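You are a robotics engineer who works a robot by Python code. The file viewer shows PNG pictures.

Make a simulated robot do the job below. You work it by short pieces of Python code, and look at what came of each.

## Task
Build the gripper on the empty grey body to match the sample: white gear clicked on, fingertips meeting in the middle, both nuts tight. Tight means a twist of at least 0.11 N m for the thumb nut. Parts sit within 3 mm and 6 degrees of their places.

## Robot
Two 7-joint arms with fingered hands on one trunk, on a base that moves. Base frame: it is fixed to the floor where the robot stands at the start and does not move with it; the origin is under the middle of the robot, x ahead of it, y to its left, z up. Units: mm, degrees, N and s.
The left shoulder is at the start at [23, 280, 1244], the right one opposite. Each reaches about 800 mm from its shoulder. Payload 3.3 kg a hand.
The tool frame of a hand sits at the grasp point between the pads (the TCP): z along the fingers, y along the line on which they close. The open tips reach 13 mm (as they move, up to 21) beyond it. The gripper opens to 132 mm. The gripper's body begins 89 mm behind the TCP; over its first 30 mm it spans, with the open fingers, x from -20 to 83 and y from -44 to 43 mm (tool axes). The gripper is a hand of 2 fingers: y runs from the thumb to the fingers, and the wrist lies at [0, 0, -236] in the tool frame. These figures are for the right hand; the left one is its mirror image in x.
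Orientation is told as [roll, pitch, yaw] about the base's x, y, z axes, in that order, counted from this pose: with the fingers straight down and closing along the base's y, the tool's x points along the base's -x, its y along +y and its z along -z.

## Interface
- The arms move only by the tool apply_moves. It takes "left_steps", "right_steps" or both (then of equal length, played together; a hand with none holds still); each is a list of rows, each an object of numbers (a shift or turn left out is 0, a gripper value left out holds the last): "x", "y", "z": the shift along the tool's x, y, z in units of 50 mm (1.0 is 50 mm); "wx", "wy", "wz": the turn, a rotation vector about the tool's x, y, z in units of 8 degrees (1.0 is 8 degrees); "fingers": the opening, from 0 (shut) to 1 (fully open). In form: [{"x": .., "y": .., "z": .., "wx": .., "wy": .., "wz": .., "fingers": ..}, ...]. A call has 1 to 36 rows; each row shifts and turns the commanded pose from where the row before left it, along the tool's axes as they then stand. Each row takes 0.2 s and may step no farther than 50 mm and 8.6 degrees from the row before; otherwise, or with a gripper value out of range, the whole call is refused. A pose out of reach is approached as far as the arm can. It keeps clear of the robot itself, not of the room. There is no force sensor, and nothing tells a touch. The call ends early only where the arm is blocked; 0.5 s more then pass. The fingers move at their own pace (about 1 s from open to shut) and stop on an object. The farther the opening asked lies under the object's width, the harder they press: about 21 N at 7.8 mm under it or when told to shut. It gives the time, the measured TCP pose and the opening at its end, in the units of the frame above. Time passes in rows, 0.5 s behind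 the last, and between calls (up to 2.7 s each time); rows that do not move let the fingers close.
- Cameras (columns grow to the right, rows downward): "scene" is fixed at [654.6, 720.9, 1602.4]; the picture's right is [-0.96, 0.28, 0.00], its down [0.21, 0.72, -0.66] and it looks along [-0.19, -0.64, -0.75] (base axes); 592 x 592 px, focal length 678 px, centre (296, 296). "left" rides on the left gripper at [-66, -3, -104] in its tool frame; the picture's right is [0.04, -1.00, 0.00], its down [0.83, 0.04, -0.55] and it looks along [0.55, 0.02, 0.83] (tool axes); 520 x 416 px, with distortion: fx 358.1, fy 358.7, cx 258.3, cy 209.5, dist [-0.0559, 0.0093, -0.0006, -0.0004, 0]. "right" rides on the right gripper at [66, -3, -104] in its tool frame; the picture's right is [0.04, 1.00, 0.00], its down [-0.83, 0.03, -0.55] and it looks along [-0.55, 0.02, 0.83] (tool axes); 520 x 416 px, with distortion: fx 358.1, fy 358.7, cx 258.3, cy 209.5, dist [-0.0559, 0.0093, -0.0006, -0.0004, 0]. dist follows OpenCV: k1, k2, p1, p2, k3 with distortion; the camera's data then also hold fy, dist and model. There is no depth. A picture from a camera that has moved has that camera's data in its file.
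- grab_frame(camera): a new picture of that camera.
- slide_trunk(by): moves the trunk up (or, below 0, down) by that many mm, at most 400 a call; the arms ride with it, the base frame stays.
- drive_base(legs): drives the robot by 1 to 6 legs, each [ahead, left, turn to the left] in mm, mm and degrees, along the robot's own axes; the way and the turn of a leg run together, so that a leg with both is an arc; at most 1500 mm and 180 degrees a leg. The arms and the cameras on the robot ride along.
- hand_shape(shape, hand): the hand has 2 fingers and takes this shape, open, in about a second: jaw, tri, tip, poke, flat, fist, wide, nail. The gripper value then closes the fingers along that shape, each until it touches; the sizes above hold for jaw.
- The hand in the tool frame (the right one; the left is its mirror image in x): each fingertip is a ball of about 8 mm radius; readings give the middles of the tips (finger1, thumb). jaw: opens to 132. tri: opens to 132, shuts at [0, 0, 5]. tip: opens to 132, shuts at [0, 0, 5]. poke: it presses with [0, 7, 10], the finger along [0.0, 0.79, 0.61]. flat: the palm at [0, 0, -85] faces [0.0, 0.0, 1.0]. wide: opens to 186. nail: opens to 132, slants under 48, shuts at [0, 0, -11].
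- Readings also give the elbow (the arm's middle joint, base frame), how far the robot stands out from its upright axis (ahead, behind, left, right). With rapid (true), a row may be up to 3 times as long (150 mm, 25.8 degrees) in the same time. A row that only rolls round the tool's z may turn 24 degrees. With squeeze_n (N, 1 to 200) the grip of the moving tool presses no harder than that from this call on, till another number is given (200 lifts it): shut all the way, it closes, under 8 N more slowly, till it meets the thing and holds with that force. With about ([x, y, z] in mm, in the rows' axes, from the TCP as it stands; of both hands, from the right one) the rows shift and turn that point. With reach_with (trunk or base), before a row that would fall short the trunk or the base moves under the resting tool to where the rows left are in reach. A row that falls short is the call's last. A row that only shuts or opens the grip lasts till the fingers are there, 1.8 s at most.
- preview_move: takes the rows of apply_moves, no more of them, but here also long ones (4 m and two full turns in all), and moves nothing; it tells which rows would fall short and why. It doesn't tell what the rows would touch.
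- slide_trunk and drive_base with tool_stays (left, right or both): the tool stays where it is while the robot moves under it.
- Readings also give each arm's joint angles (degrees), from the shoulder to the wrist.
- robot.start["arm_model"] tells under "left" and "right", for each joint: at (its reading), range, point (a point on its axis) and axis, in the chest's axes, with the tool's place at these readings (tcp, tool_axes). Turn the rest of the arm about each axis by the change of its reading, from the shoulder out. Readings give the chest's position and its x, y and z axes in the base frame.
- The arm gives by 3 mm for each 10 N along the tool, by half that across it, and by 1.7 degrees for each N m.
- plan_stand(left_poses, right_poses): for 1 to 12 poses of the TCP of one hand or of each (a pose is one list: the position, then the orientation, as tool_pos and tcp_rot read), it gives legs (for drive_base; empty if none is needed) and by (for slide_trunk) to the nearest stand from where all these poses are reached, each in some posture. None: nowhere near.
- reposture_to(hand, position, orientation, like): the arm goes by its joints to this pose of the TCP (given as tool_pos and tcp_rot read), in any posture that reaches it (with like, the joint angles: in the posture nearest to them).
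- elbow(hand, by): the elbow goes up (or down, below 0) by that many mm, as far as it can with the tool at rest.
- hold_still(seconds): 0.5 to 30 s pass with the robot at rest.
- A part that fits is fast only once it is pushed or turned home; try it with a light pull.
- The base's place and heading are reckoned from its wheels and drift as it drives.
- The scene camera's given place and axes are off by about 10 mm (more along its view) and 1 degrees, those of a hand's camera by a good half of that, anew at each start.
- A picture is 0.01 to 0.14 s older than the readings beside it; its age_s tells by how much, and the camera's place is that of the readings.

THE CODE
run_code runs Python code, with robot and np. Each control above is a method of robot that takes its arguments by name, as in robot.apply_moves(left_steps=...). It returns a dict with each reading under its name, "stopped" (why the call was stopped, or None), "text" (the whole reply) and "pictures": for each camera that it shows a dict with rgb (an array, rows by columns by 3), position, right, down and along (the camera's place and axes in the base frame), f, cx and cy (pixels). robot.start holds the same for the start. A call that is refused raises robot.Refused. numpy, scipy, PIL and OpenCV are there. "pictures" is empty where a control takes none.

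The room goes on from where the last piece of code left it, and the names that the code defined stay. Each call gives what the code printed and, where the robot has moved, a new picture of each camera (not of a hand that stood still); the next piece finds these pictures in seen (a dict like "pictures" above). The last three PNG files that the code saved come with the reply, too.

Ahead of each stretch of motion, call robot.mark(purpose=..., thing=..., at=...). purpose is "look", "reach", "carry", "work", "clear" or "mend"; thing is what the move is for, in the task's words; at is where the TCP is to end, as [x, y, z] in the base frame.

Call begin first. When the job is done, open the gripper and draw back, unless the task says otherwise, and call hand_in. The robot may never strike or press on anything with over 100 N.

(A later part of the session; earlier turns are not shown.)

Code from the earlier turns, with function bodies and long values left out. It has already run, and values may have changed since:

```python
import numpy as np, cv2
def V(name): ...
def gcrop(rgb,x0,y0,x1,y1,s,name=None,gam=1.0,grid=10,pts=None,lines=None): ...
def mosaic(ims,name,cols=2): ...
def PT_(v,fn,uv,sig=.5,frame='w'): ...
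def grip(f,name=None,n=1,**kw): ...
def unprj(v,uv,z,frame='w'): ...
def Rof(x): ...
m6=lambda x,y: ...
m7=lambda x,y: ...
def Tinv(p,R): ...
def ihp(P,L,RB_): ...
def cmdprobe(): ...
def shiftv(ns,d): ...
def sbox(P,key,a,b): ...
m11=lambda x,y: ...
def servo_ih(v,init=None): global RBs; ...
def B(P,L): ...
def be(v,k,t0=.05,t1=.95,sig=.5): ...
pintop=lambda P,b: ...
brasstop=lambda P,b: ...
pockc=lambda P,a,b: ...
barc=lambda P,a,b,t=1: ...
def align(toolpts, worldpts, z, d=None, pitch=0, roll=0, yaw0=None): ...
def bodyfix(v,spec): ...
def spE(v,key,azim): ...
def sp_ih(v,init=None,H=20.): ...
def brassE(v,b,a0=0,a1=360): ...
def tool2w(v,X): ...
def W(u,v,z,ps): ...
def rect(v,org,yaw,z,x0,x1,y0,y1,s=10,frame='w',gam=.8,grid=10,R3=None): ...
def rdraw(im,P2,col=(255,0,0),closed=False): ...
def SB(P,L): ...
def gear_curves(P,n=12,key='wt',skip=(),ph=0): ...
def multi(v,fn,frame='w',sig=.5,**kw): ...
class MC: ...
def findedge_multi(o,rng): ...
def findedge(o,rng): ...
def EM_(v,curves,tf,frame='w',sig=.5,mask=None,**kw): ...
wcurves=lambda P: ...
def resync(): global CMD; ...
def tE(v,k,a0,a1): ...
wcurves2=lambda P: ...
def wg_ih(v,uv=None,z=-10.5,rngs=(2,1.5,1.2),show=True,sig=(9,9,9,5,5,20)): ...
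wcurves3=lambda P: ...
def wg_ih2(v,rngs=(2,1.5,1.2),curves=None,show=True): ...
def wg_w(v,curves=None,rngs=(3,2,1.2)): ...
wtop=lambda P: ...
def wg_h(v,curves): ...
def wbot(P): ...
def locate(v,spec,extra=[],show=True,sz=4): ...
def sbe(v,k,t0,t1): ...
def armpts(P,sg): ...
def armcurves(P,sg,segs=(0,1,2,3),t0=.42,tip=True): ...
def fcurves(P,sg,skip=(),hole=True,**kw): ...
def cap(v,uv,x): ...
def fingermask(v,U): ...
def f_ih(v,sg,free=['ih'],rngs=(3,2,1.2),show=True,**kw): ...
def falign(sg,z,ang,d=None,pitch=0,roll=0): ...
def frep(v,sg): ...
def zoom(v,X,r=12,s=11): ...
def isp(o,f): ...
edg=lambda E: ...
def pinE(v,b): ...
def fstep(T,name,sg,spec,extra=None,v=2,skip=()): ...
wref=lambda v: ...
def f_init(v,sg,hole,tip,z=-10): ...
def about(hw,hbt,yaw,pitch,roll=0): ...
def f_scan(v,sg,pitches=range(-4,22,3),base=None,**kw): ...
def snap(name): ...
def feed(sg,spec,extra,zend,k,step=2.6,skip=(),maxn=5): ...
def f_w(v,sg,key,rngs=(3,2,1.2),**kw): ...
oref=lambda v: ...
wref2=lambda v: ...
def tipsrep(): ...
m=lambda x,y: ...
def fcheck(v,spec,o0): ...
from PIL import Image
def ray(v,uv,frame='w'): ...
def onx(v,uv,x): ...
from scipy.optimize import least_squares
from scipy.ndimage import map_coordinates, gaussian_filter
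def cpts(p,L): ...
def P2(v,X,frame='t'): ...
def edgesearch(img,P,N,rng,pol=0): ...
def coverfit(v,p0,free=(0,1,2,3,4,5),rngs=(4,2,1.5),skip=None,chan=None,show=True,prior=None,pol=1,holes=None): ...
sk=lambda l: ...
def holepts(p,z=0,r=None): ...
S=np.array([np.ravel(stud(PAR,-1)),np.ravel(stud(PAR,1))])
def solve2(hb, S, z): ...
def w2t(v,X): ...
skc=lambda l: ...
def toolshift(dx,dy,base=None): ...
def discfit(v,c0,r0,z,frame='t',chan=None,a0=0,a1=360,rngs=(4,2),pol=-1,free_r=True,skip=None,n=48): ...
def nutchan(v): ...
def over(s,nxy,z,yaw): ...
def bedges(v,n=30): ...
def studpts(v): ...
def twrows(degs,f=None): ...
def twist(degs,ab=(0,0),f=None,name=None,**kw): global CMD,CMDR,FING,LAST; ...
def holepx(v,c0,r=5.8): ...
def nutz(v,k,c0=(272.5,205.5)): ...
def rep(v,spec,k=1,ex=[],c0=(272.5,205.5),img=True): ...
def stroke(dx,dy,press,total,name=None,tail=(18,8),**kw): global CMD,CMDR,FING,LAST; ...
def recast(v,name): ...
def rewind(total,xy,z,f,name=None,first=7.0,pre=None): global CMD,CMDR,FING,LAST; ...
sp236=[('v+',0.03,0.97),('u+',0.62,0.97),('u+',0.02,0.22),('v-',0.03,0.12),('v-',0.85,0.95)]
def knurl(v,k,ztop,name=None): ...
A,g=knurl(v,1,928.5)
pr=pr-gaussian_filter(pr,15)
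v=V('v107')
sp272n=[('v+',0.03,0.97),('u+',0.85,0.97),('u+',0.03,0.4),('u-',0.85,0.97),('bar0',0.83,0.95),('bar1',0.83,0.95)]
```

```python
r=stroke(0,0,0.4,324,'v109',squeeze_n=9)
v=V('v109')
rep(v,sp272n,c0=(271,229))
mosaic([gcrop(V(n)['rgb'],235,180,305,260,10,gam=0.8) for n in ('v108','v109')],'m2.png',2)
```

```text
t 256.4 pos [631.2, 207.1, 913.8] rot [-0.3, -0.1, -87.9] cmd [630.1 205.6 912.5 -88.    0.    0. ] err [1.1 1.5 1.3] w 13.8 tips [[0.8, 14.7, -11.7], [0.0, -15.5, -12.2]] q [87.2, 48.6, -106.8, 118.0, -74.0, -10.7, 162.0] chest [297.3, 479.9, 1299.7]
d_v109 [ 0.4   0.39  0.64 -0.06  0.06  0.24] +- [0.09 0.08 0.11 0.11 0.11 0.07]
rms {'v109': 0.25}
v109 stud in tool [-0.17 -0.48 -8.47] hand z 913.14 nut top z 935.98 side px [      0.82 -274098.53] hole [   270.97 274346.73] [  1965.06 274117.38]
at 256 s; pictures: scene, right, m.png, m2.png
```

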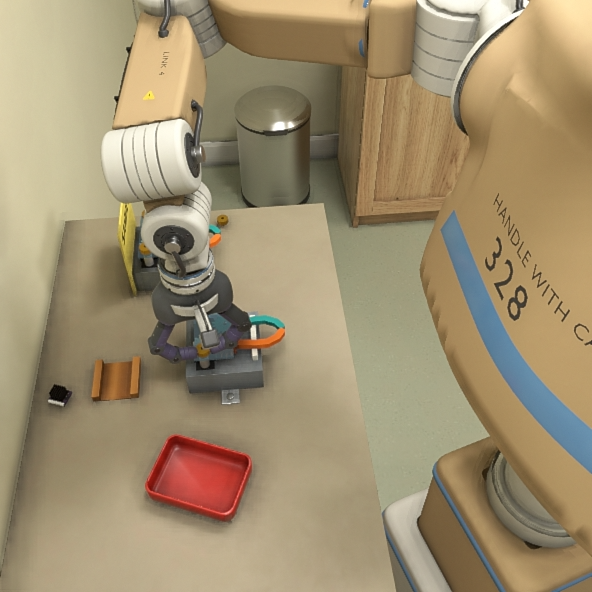

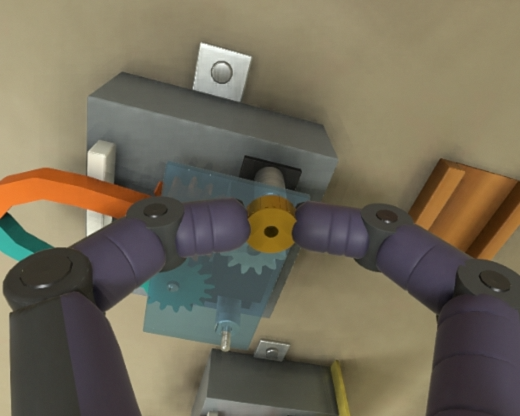

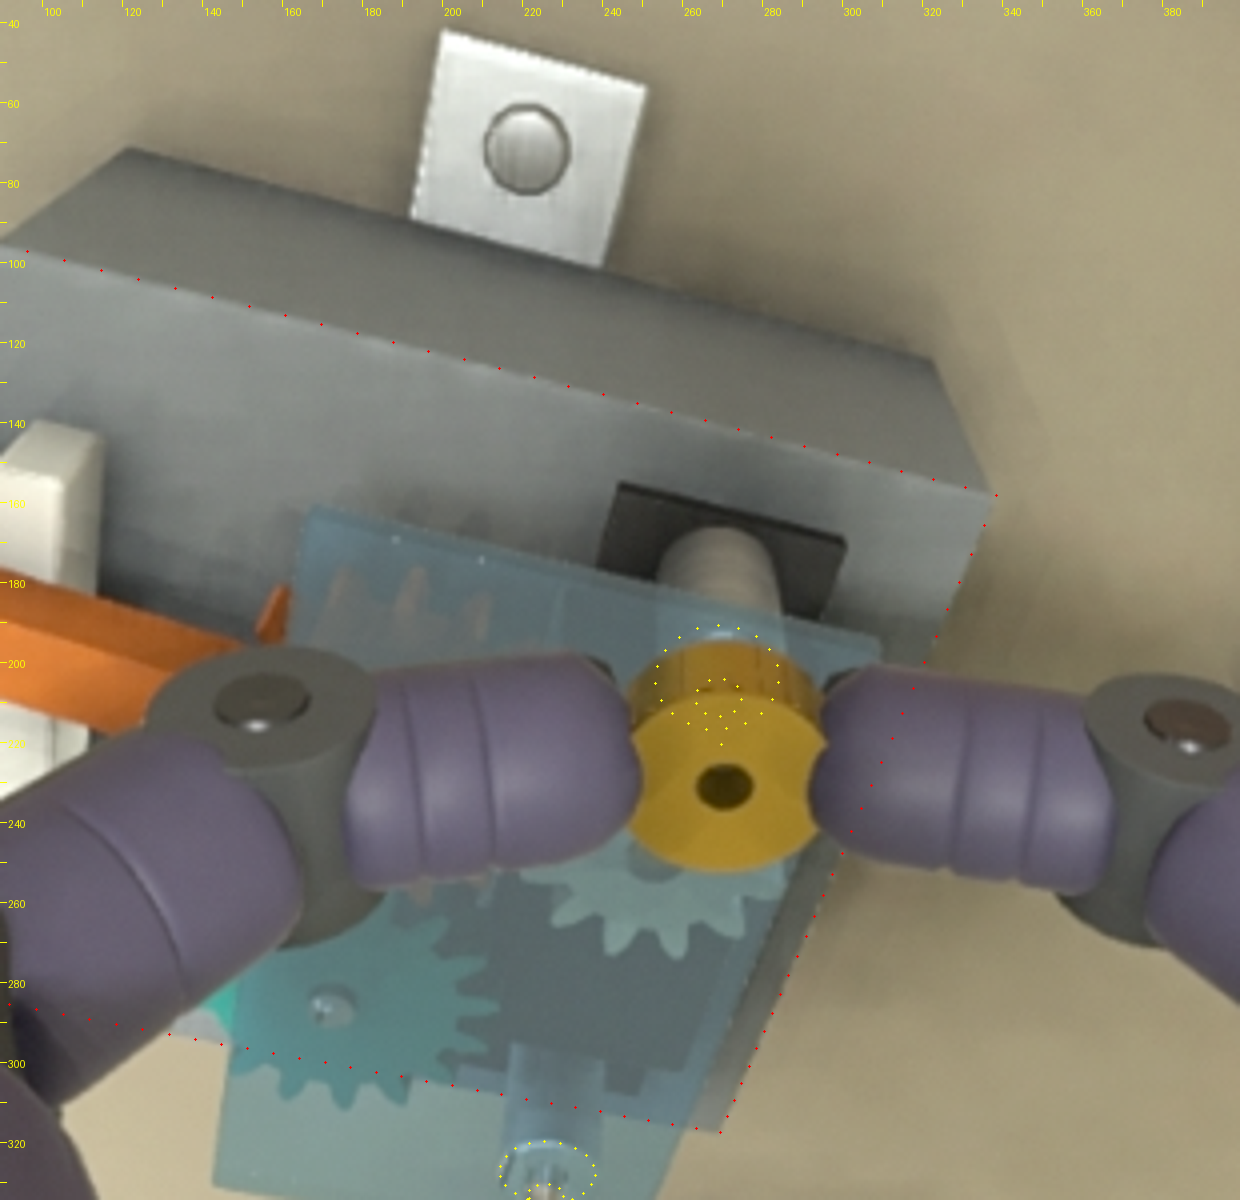

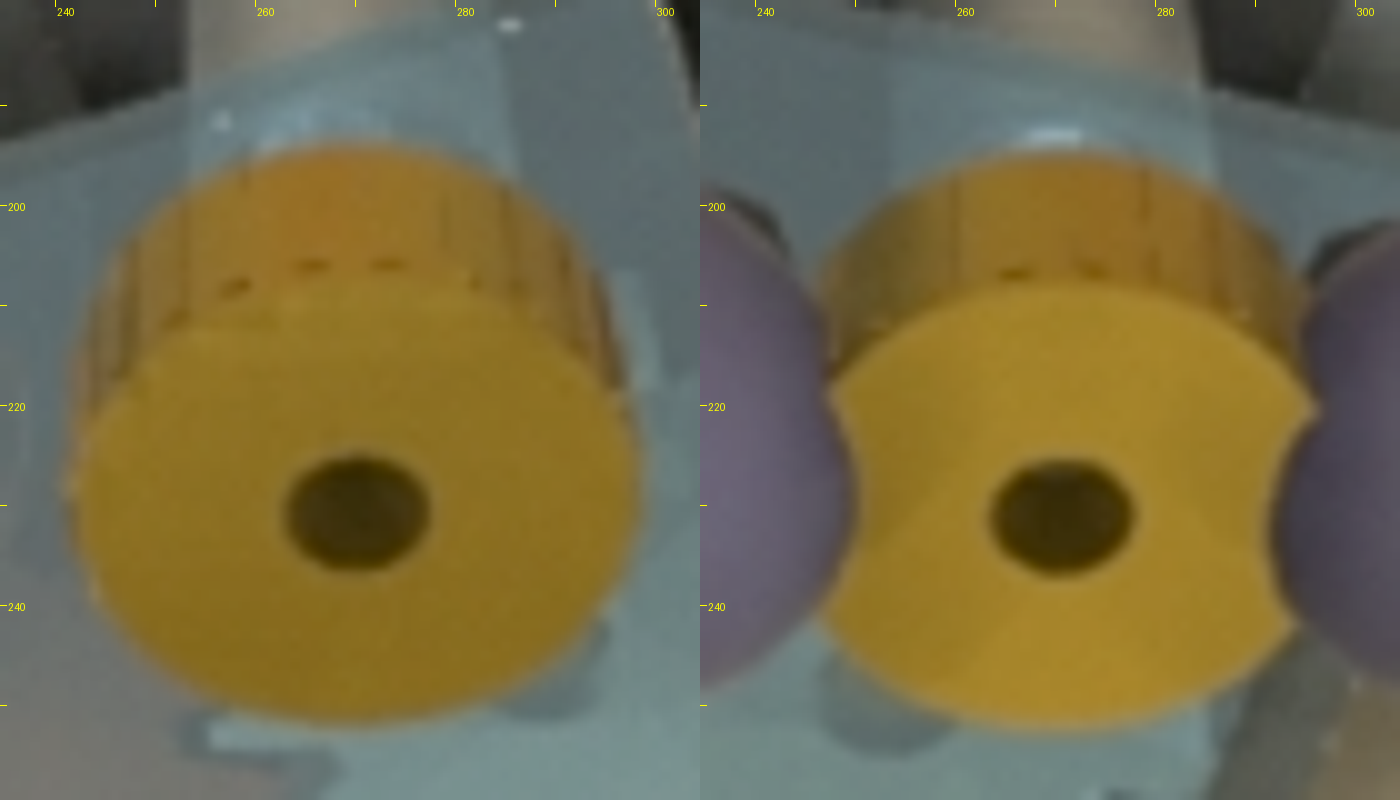

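```python
def holepx(v,c0,r=6.4):
    im=v['rgb'].astype(float); g=gaussian_filter(im[...,0],0.5)
    c0=np.round(c0).astype(int); sub=gaussian_filter(g,2)[c0[1]-7:c0[1]+8,c0[0]-7:c0[0]+8]
    i=np.unravel_index(np.argmin(sub),sub.shape); c=np.array([c0[0]-7+i[1],c0[1]-7+i[0]],float)
    yy,xx=np.mgrid[int(c[1])-9:int(c[1])+10,int(c[0])-10:int(c[0])+11]; s=g[yy,xx]
    m=s<(s.min()+np.percentile(s,85))/2; c=np.array([xx[m].mean(),yy[m].mean()])
    th=np.linspace(0,2*np.pi,24,endpoint=False); N=np.c_[np.cos(th),np.sin(th)]
    ax=np.array([2*xx[m].std(),2*yy[m].std()])
    for rng in (2,1.5):
        P=c+N*ax; o=edgesearch(g,P,N,rng,1); Pm=P+o[:,:1]*N
        s=least_squares(lambda y:(np.linalg.norm((Pm-y[:2])/y[2:],axis=1)-1)*r/0.3,np.r_[c,ax],loss='soft_l1'); c=s.x[:2]; ax=s.x[2:]
    return c,ax
for n in ('v107','v108','v109'):
    print(n,[np.round(x,2) for x in nutz(V(n),1,(271,230))])
```

```text
v107 [np.float64(928.2), array([ 0.25, -0.02]), array([270.87, 228.36]), array([7.03, 5.54])]
v108 [np.float64(928.06), array([-0.77,  0.05]), array([270.25, 230.89]), array([7.03, 5.6 ])]
v109 [np.float64(927.52), array([-0.08, -0.01]), array([270.74, 231.24]), array([6.95, 5.62])]
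at 256 s; pictures: none, as the robot has not moved
```

```python
r=grip(0.2)
r=rewind(324,(629.9,205.6),912.7,0.2,'v110')
rep(V('v110'),sp236,c0=(271,231))
```

```text
t 257.5 pos [631.1, 205.8, 914.8] rot [-0.3, -0.1, -87.6] cmd [630.1 205.6 912.5 -88.    0.    0. ] err [1.  0.2 2.3] w 25.7 tips [[0.1, 21.5, -10.8], [0.3, -21.2, -11.8]] q [87.3, 48.7, -106.8, 118.1, -74.0, -10.6, 161.6] chest [297.2, 479.4, 1299.8]
t 261.2 pos [629.8, 205.0, 914.0] rot [-0.1, -0.2, -123.6] cmd [629.9 205.6 912.7 236.    0.    0. ] err [-0.1 -0.6  1.3] w 26.3 tips [[0.1, 21.5, -10.8], [0.1, -21.6, -11.2]] q [101.6, 44.6, -126.2, 120.5, -61.6, -7.0, -158.9] chest [297.1, 480.1, 1292.4]
d_v110 [-0.68 -0.6  -0.04  0.03  0.16  0.28] +- [0.08 0.14 0.32 0.12 0.09 0.06]
rms {'v110': 0.24}
v110 stud in tool [ 1.11  0.2  -8.95] hand z 912.66 nut top z 927.4 side px [-0.79  0.07] hole [273.85 228.65] [6.97 5.76]
at 261 s; pictures: scene, right, m.png
```

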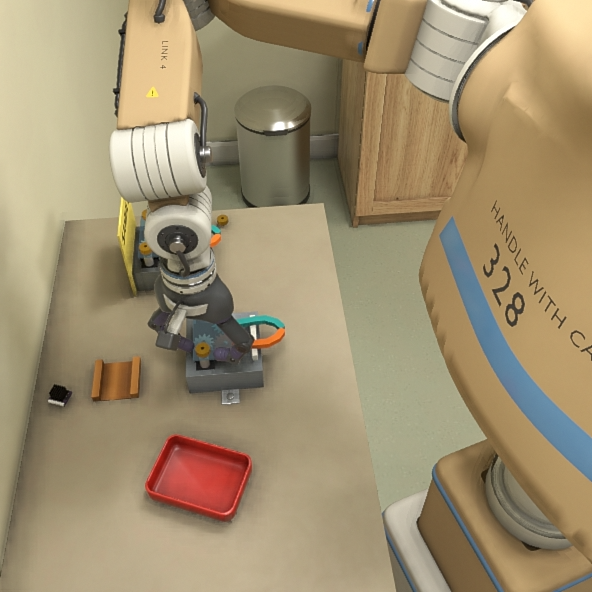

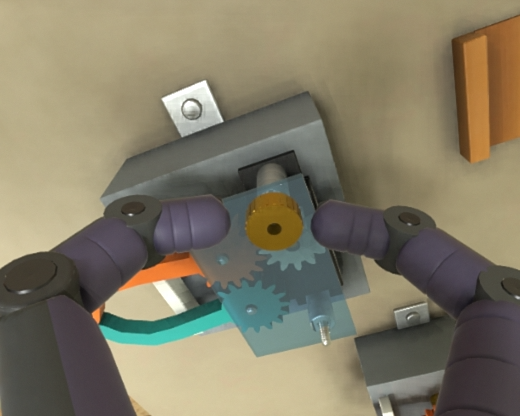

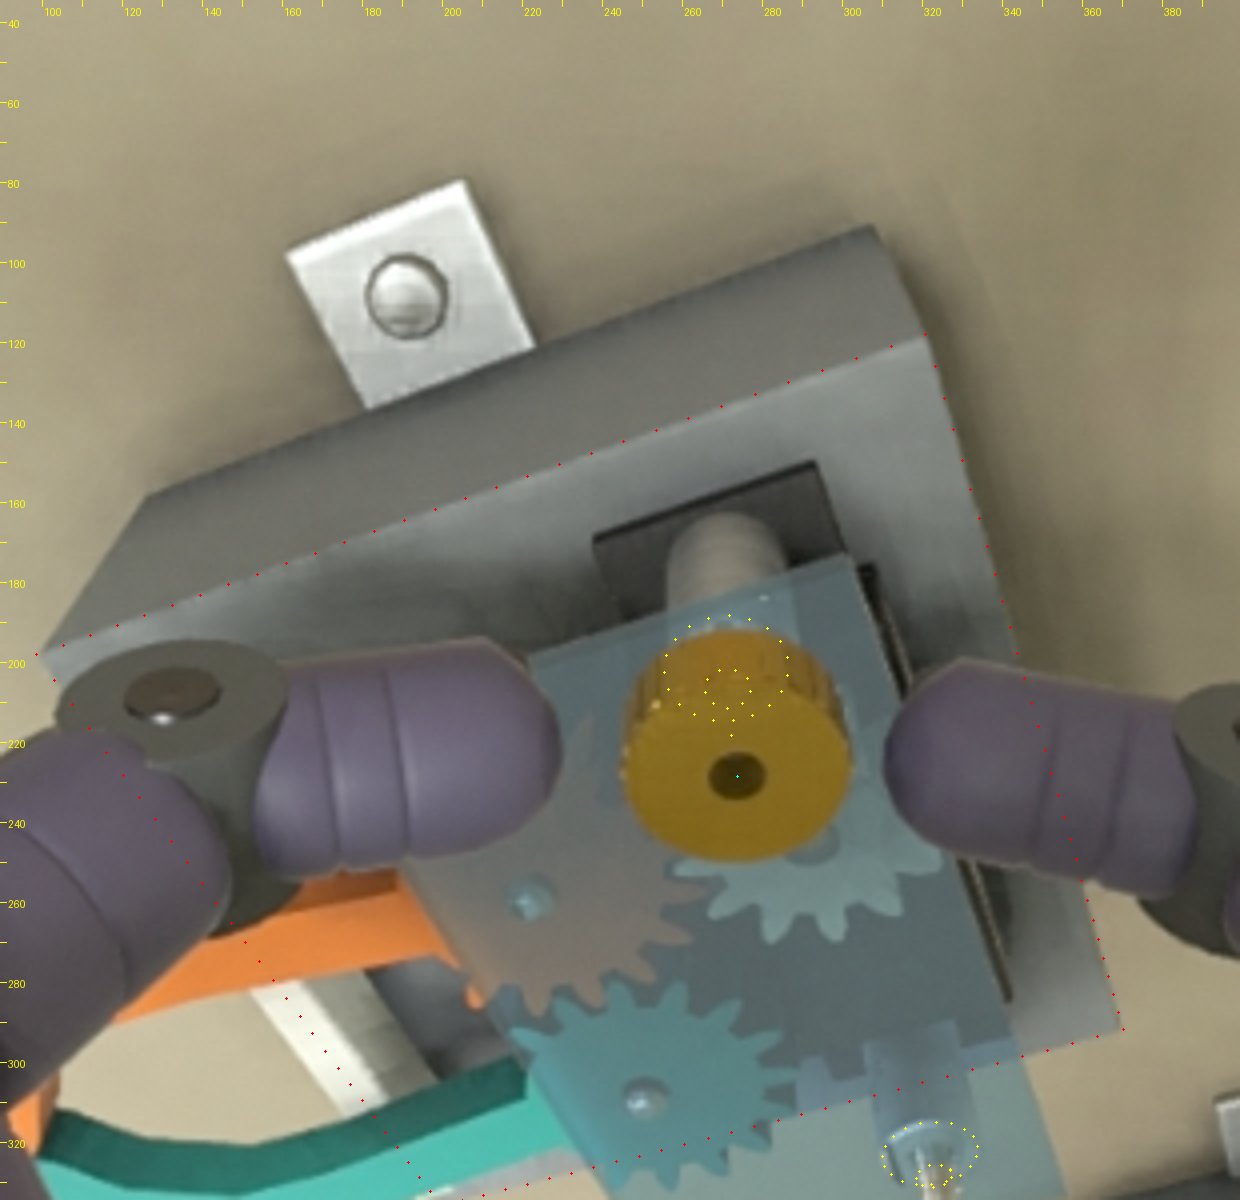

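```python
def strip(v,zt=None,c0=(272,230)):
    c,ax=holepx(v,c0)
    if zt is None: zt=-(NUTTOP-v['cmd'][2]-0.2)
    X0=unprj(v,c,zt,frame='t')
    A=np.arange(-65,65.01,0.5); Z=np.arange(-1.5,8.01,0.25)
    X=np.array([[X0[0]+8.85*np.cos(np.radians(a)),X0[1]+8.85*np.sin(np.radians(a)),zt+z] for z in Z for a in A])
    P=P2(v,X); im=v['rgb'].astype(float)
    g=np.stack([map_coordinates(im[...,k],[P[:,1],P[:,0]],order=3).reshape(len(Z),len(A)) for k in range(3)],-1)
    out=[]
    for sel,am in (((Z>0)&(Z<1.6),np.abs(A)<40),((Z>2.5)&(Z<6.5),(np.abs(A)<55))):
        pr=g[sel].mean(0)[:,:2].sum(1); pr=pr-gaussian_filter(pr,12)
        cc=(-pr*am*np.exp(2j*np.pi*A/15)).sum()/am.sum(); out.append((round(np.degrees(np.angle(cc))/24%15,1),round(abs(cc),1)))
    return g,out,X0
def strips(names,**kw):
    from PIL import ImageDraw
    M=Image.new('RGB',(1305,200*len(names)))
    for i,n in enumerate(names):
        g,o,X0=strip(V(n),**kw); print(n,'phase top/side',o,np.round(X0,2))
        g=g/g[8:-8,60:-60].mean()*105
        im=Image.fromarray(np.clip((g-g.mean((0,1)))*1.8+g.mean((0,1)),0,255).astype(np.uint8)).resize((1305,195),Image.BICUBIC); d=ImageDraw.Draw(im); d.text((5,5),n,fill='white')
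        for a in range(-60,61,15): x=(a+65)*10+2; d.line([x,185,x,195],fill='cyan')
        M.paste(im,(0,200*i))
    M.save('m2.png')
NUTTOP=927.5
r=stroke(0.3,0,0.3,187,'v111',squeeze_n=9)
strips(['v108','v109','v110','v111'])
v=V('v111'); Image.fromarray(v['rgb']).resize((1040,832),Image.LANCZOS).save('h.png')
```

```text
t 264.0 pos [631.3, 208.0, 911.9] rot [0.2, 0.0, 49.4] cmd [630.07 205.85 912.4   49.     0.     0.  ] err [ 1.23  2.15 -0.5 ] w 12.2 tips [[0.1, 13.3, -10.5], [-0.3, -15.5, -11.3]] q [93.2, 47.8, -113.6, 119.6, -70.1, -8.7, 26.5] chest [297.0, 479.9, 1292.4]
v108 phase top/side [(np.float64(2.5), np.float64(3.5)), (np.float64(2.7), np.float64(2.1))] [ -0.03  -0.63 -14.4 ]
v109 phase top/side [(np.float64(1.8), np.float64(3.0)), (np.float64(1.2), np.float64(1.3))] [  0.13  -0.5  -14.8 ]
v110 phase top/side [(np.float64(11.6), np.float64(0.7)), (np.float64(11.9), np.float64(1.8))] [  1.03   0.45 -14.6 ]
v111 phase top/side [(np.float64(3.7), np.float64(0.1)), (np.float64(0.5), np.float64(1.5))] [  0.52  -0.92 -14.9 ]
at 264 s; pictures: scene, right, m2.png, h.png
```

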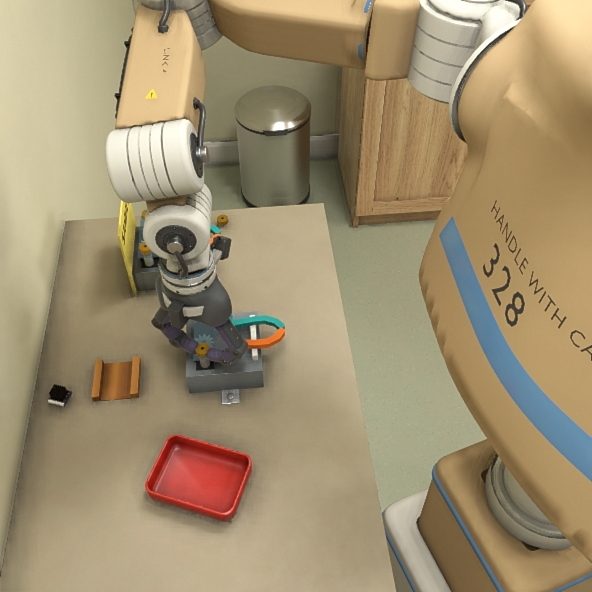

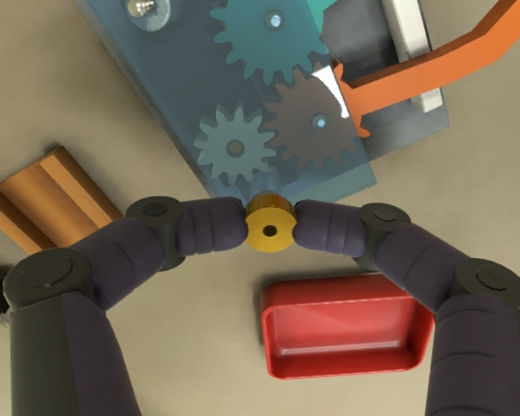

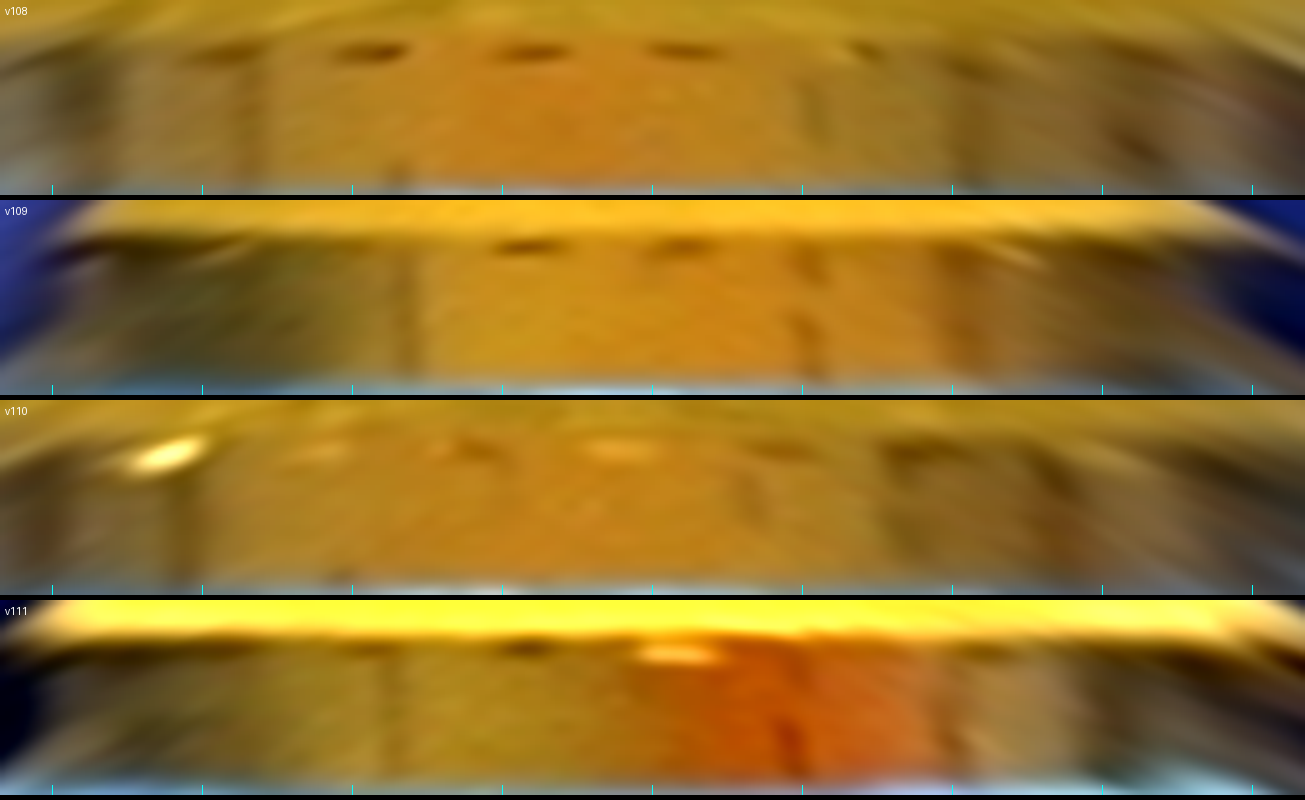

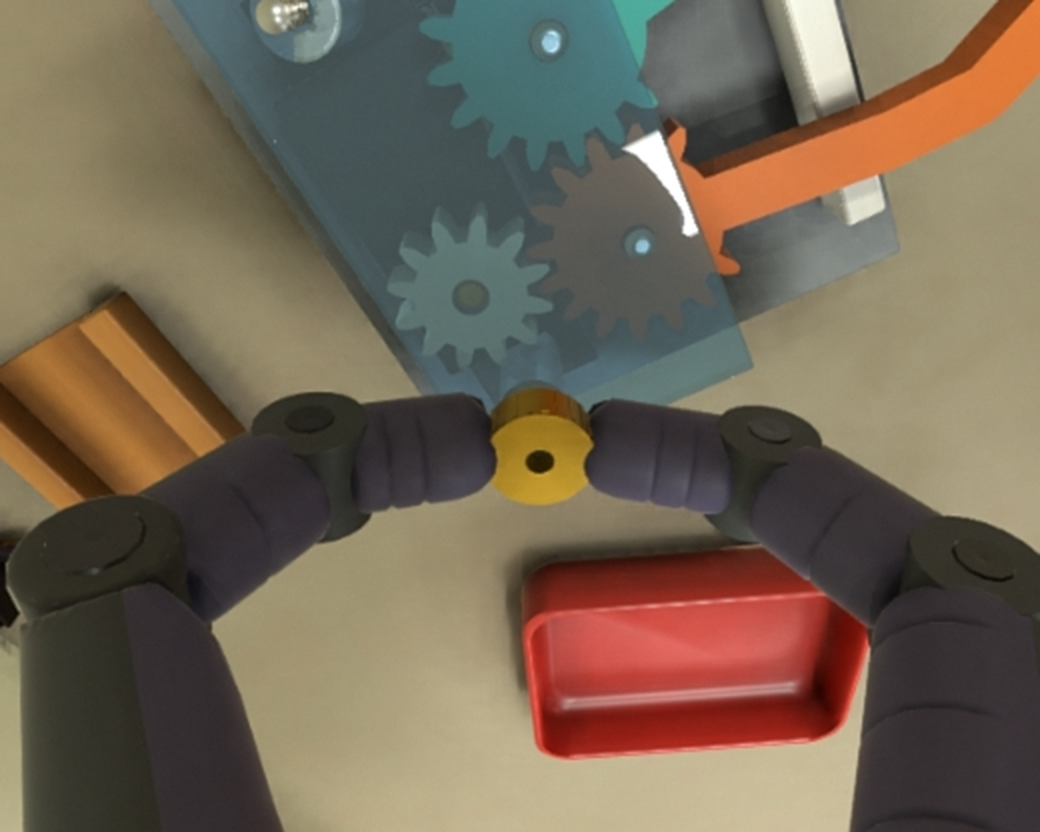

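```python
v=V('v111')
sp49=[('v+',0.05,0.35),('u+',0.3,0.85),('u-',0.85,0.97),('bar0',0.4,0.65),('bar1',0.4,0.65)]
ex=[PT_(v,lambda P:pintop(P,-1),(275.6,20.6),0.8),PT_(v,lambda P:pintop(P,1),(321.3,122.8),0.8)]
rep(v,sp49,c0=(270,230),ex=ex)
gcrop(v['rgb'],60,0,470,270,3,'m.png',gam=0.8,pts=[(bedges(v),'red'),(studpts(v),'yellow')]);
```

```text
d_v111 [-0.17  0.51 -0.02  0.1   0.13  0.1 ] +- [0.07 0.16 0.14 0.1  0.11 0.08]
rms {'v111': 0.37}
v111 stud in tool [ 0.33 -0.44 -9.23] hand z 912.38 nut top z 926.96 side px [ 1.48 -0.09] hole [269.51 230.42] [6.93 5.63]
at 264 s; pictures: m.png
```

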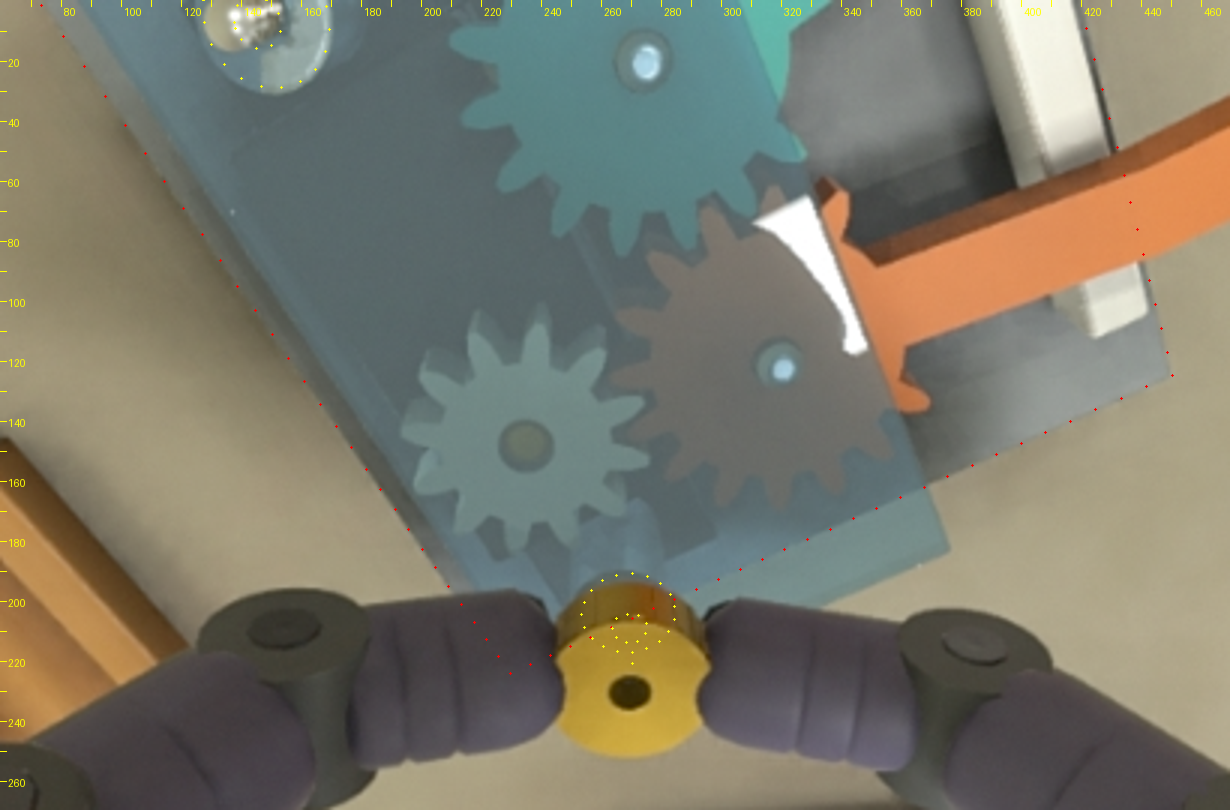

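```python
NUTTOP=927.1
r=grip(0.0,n=2,squeeze_n=200,name='v112')
r=twist([4,6,6,6],f=0.0,name='v113')
strips(['v111','v112','v113'])
v=V('v113'); Image.fromarray(v['rgb']).resize((1040,832),Image.LANCZOS).save('h.png')
mosaic([gcrop(V(n)['rgb'],200,170,340,270,6,gam=0.8) for n in ('v111','v112','v113')],'m.png',2)
```

```text
t 264.4 pos [631.2, 207.9, 911.4] rot [0.2, 0.0, 49.4] cmd [630.07 205.85 912.4   49.     0.     0.  ] err [ 1.13  2.05 -1.  ] w 10.1 tips [[-0.3, 10.6, -11.7], [-0.4, -12.9, -12.5]] q [93.2, 47.8, -113.6, 119.6, -70.1, -8.7, 26.3] chest [297.1, 479.9, 1292.4]
t 265.6 pos [631.6, 207.6, 911.9] rot [0.1, -0.1, 27.0] cmd [630.07 205.85 912.4   27.     0.     0.  ] err [ 1.53  1.75 -0.5 ] w 8.1 tips [[-0.3, 10.6, -11.7], [0.1, -12.0, -12.3]] q [91.8, 48.3, -111.5, 119.7, -71.6, -9.4, 48.7] chest [297.2, 480.2, 1292.4]
v111 phase top/side [(np.float64(5.3), np.float64(0.2)), (np.float64(0.8), np.float64(1.5))] [  0.22  -0.88 -14.5 ]
v112 phase top/side [(np.float64(9.7), np.float64(1.0)), (np.float64(4.0), np.float64(0.5))] [ -0.19  -0.85 -14.5 ]
v113 phase top/side [(np.float64(12.4), np.float64(8.2)), (np.float64(7.2), np.float64(0.6))] [ -0.03  -0.48 -14.5 ]
at 266 s; pictures: scene, right, m2.png, h.png, m.png
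```

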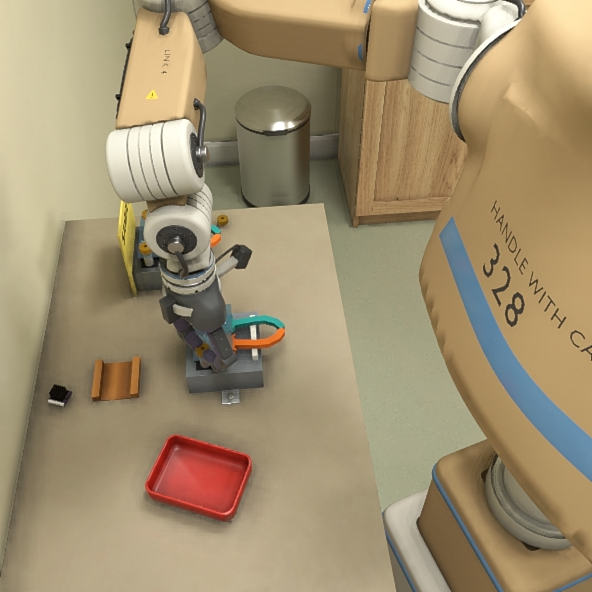

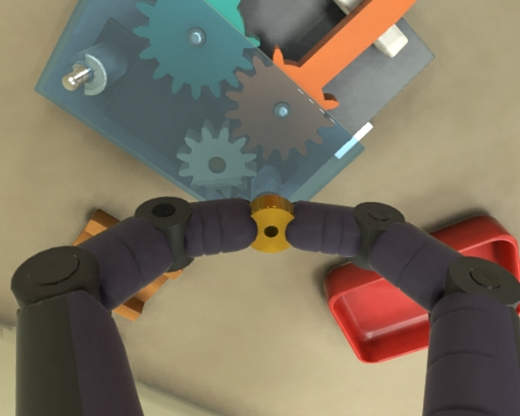

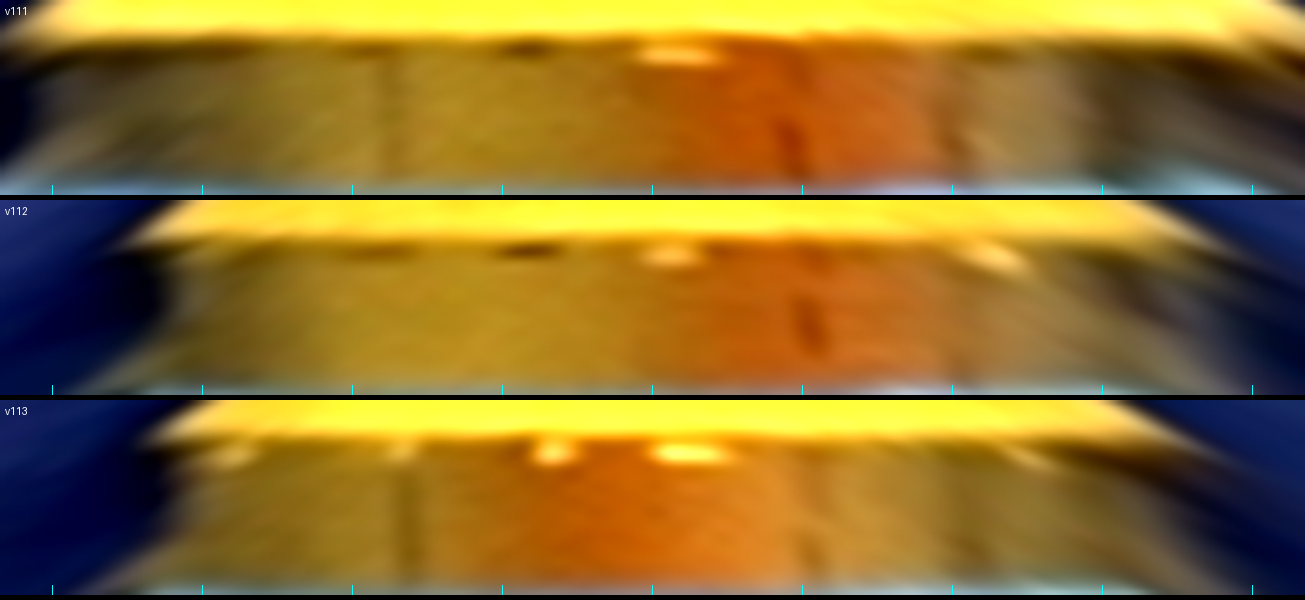

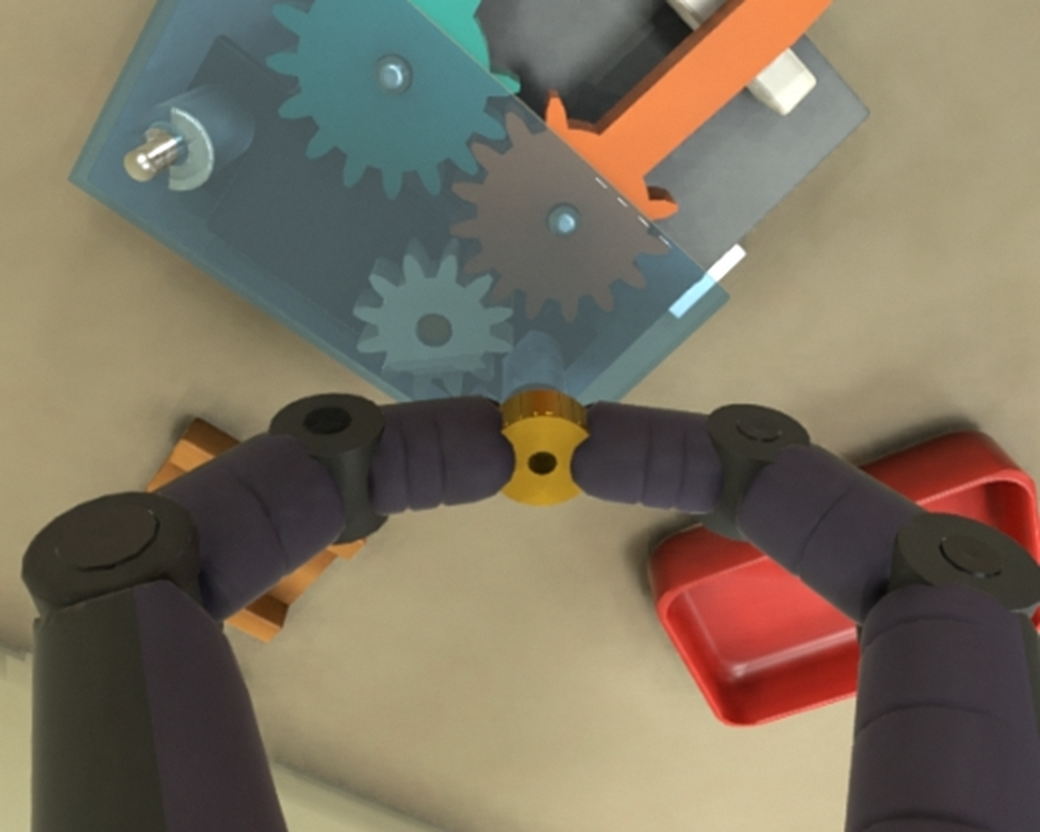

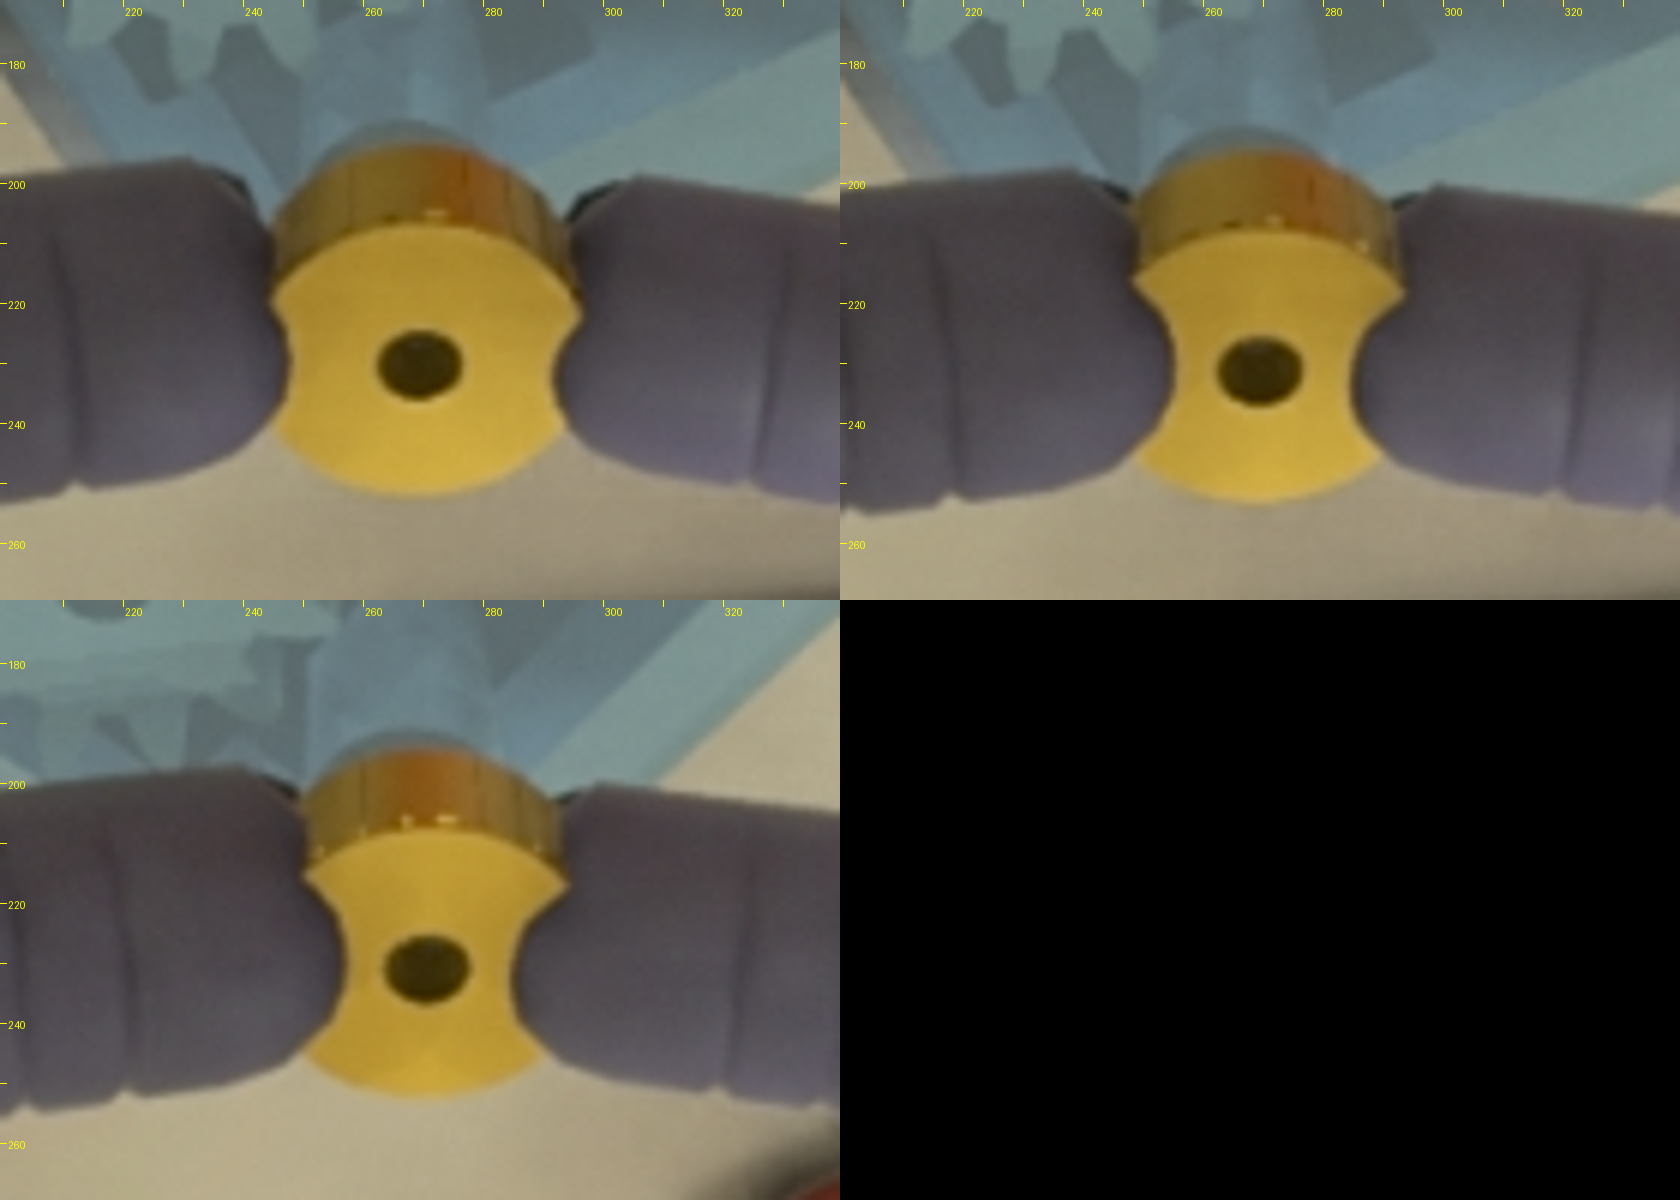

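```python
v=V('v113')
sp27=[('v+',0.05,0.35),('u-',0.86,0.97)]
def blob(v,c0,r=4):
    g=v['rgb'].astype(float).sum(2); c=np.array(c0,float)
    for _ in range(3):
        yy,xx=np.mgrid[int(round(c[1]))-r:int(round(c[1]))+r+1,int(round(c[0]))-r:int(round(c[0]))+r+1]; s=g[yy,xx]
        w=np.clip(s-(np.percentile(s,30)+s.max())/2,0,None); c=np.array([(w*xx).sum(),(w*yy).sum()])/w.sum()
    return c
print(blob(v,(197,37)),blob(v,(282.5,110.5)))
ex=[PT_(v,lambda P:pintop(P,-1),blob(v,(197,37)),0.8),PT_(v,lambda P:pintop(P,1),blob(v,(282.5,110.5)),0.8)]
rep(v,sp27,c0=(270,230),ex=ex,img=False)
gcrop(v['rgb'],20,0,470,270,3,'m.png',gam=0.8,pts=[(bedges(v),'red'),(studpts(v),'yellow')]);
v=V('v112')
ex=[PT_(v,lambda P:pintop(P,-1),blob(v,(275.6,20.6)),0.8),PT_(v,lambda P:pintop(P,1),blob(v,(321.3,122.8)),0.8)]
rep(v,sp49,c0=(270,230),ex=ex,img=False)
```

```text
[198.04  35.79] [284.84 110.12]
d_v113 [ 0.38 -0.25  1.03  0.    0.03  0.  ] +- [0.08 0.2  0.38 0.12 0.12 0.11]
rms {'v113': 0.46}
v113 stud in tool [ 0.28  0.38 -8.18] hand z 913.43 nut top z 928.2 side px [ 2.79 -0.22] hole [270.72 231.09] [6.94 5.58]
d_v112 [-0.25  0.62 -0.52  0.07  0.1   0.11] +- [0.07 0.17 0.13 0.11 0.11 0.08]
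rms {'v112': 0.59}
v112 stud in tool [ 0.36 -0.58 -9.73] hand z 911.88 nut top z 927.06 side px [ 1.07 -0.09] hole [269.55 231.46] [6.98 5.65]
at 266 s; pictures: m.png
```

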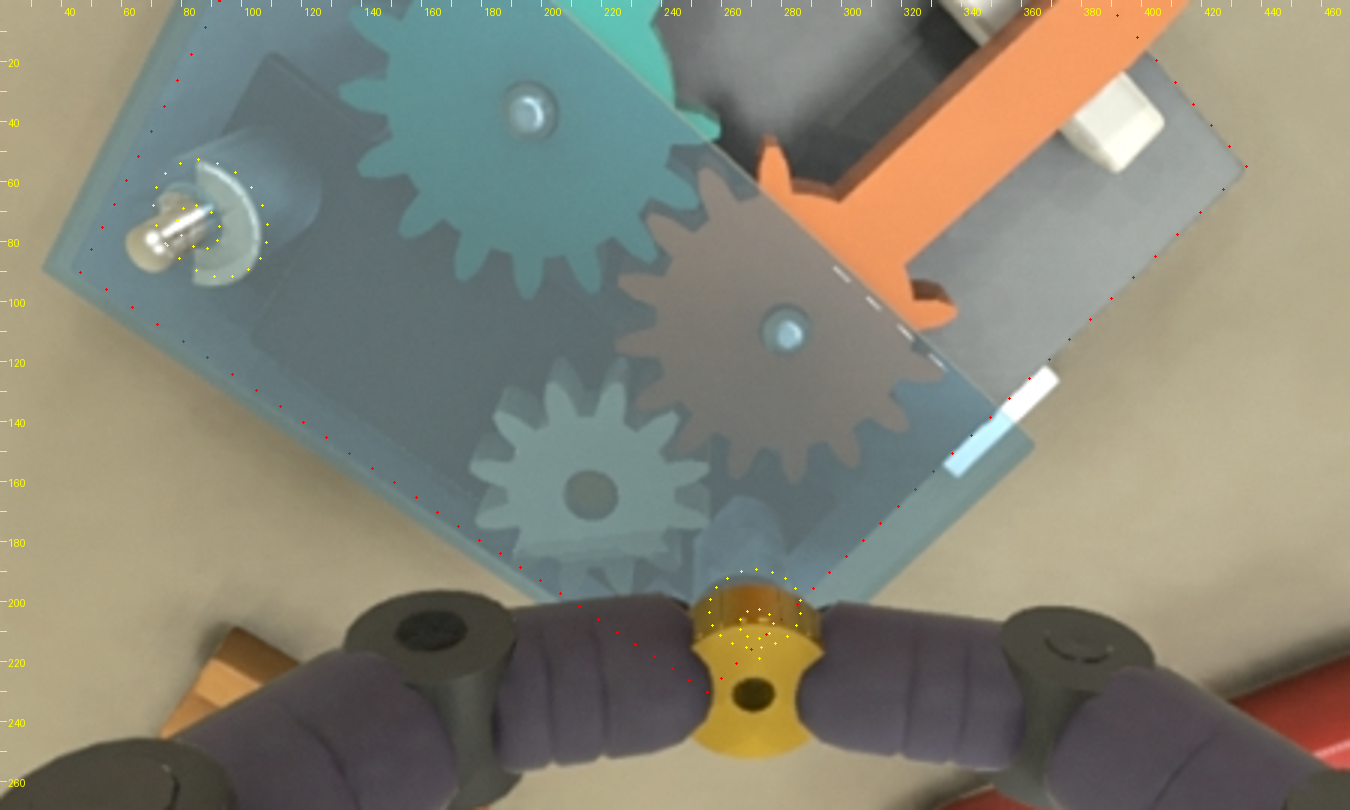

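```python
r=twist([4,6.5,6.5,5.5],f=0.0,name='v114')
strips(['v112','v113','v114'])
mosaic([gcrop(V(n)['rgb'],200,170,340,270,6,gam=0.8) for n in ('v113','v114')],'m.png',2)
```

```text
t 266.7 pos [631.7, 207.5, 912.0] rot [-0.2, 0.2, 4.6] cmd [630.07 205.85 912.4    4.5    0.     0.  ] err [ 1.63  1.65 -0.4 ] w 8.1 tips [[-0.3, 10.6, -11.7], [0.1, -12.0, -12.3]] q [92.3, 48.2, -111.4, 119.8, -71.9, -8.7, 71.2] chest [297.3, 479.3, 1290.7]
v112 phase top/side [(np.float64(9.7), np.float64(1.0)), (np.float64(4.0), np.float64(0.5))] [ -0.19  -0.85 -14.5 ]
v113 phase top/side [(np.float64(12.4), np.float64(8.2)), (np.float64(7.2), np.float64(0.6))] [ -0.03  -0.48 -14.5 ]
v114 phase top/side [(np.float64(8.3), np.float64(2.1)), (np.float64(7.1), np.float64(0.6))] [  0.14  -0.41 -14.5 ]
at 267 s; pictures: scene, right, m2.png, m.png
```

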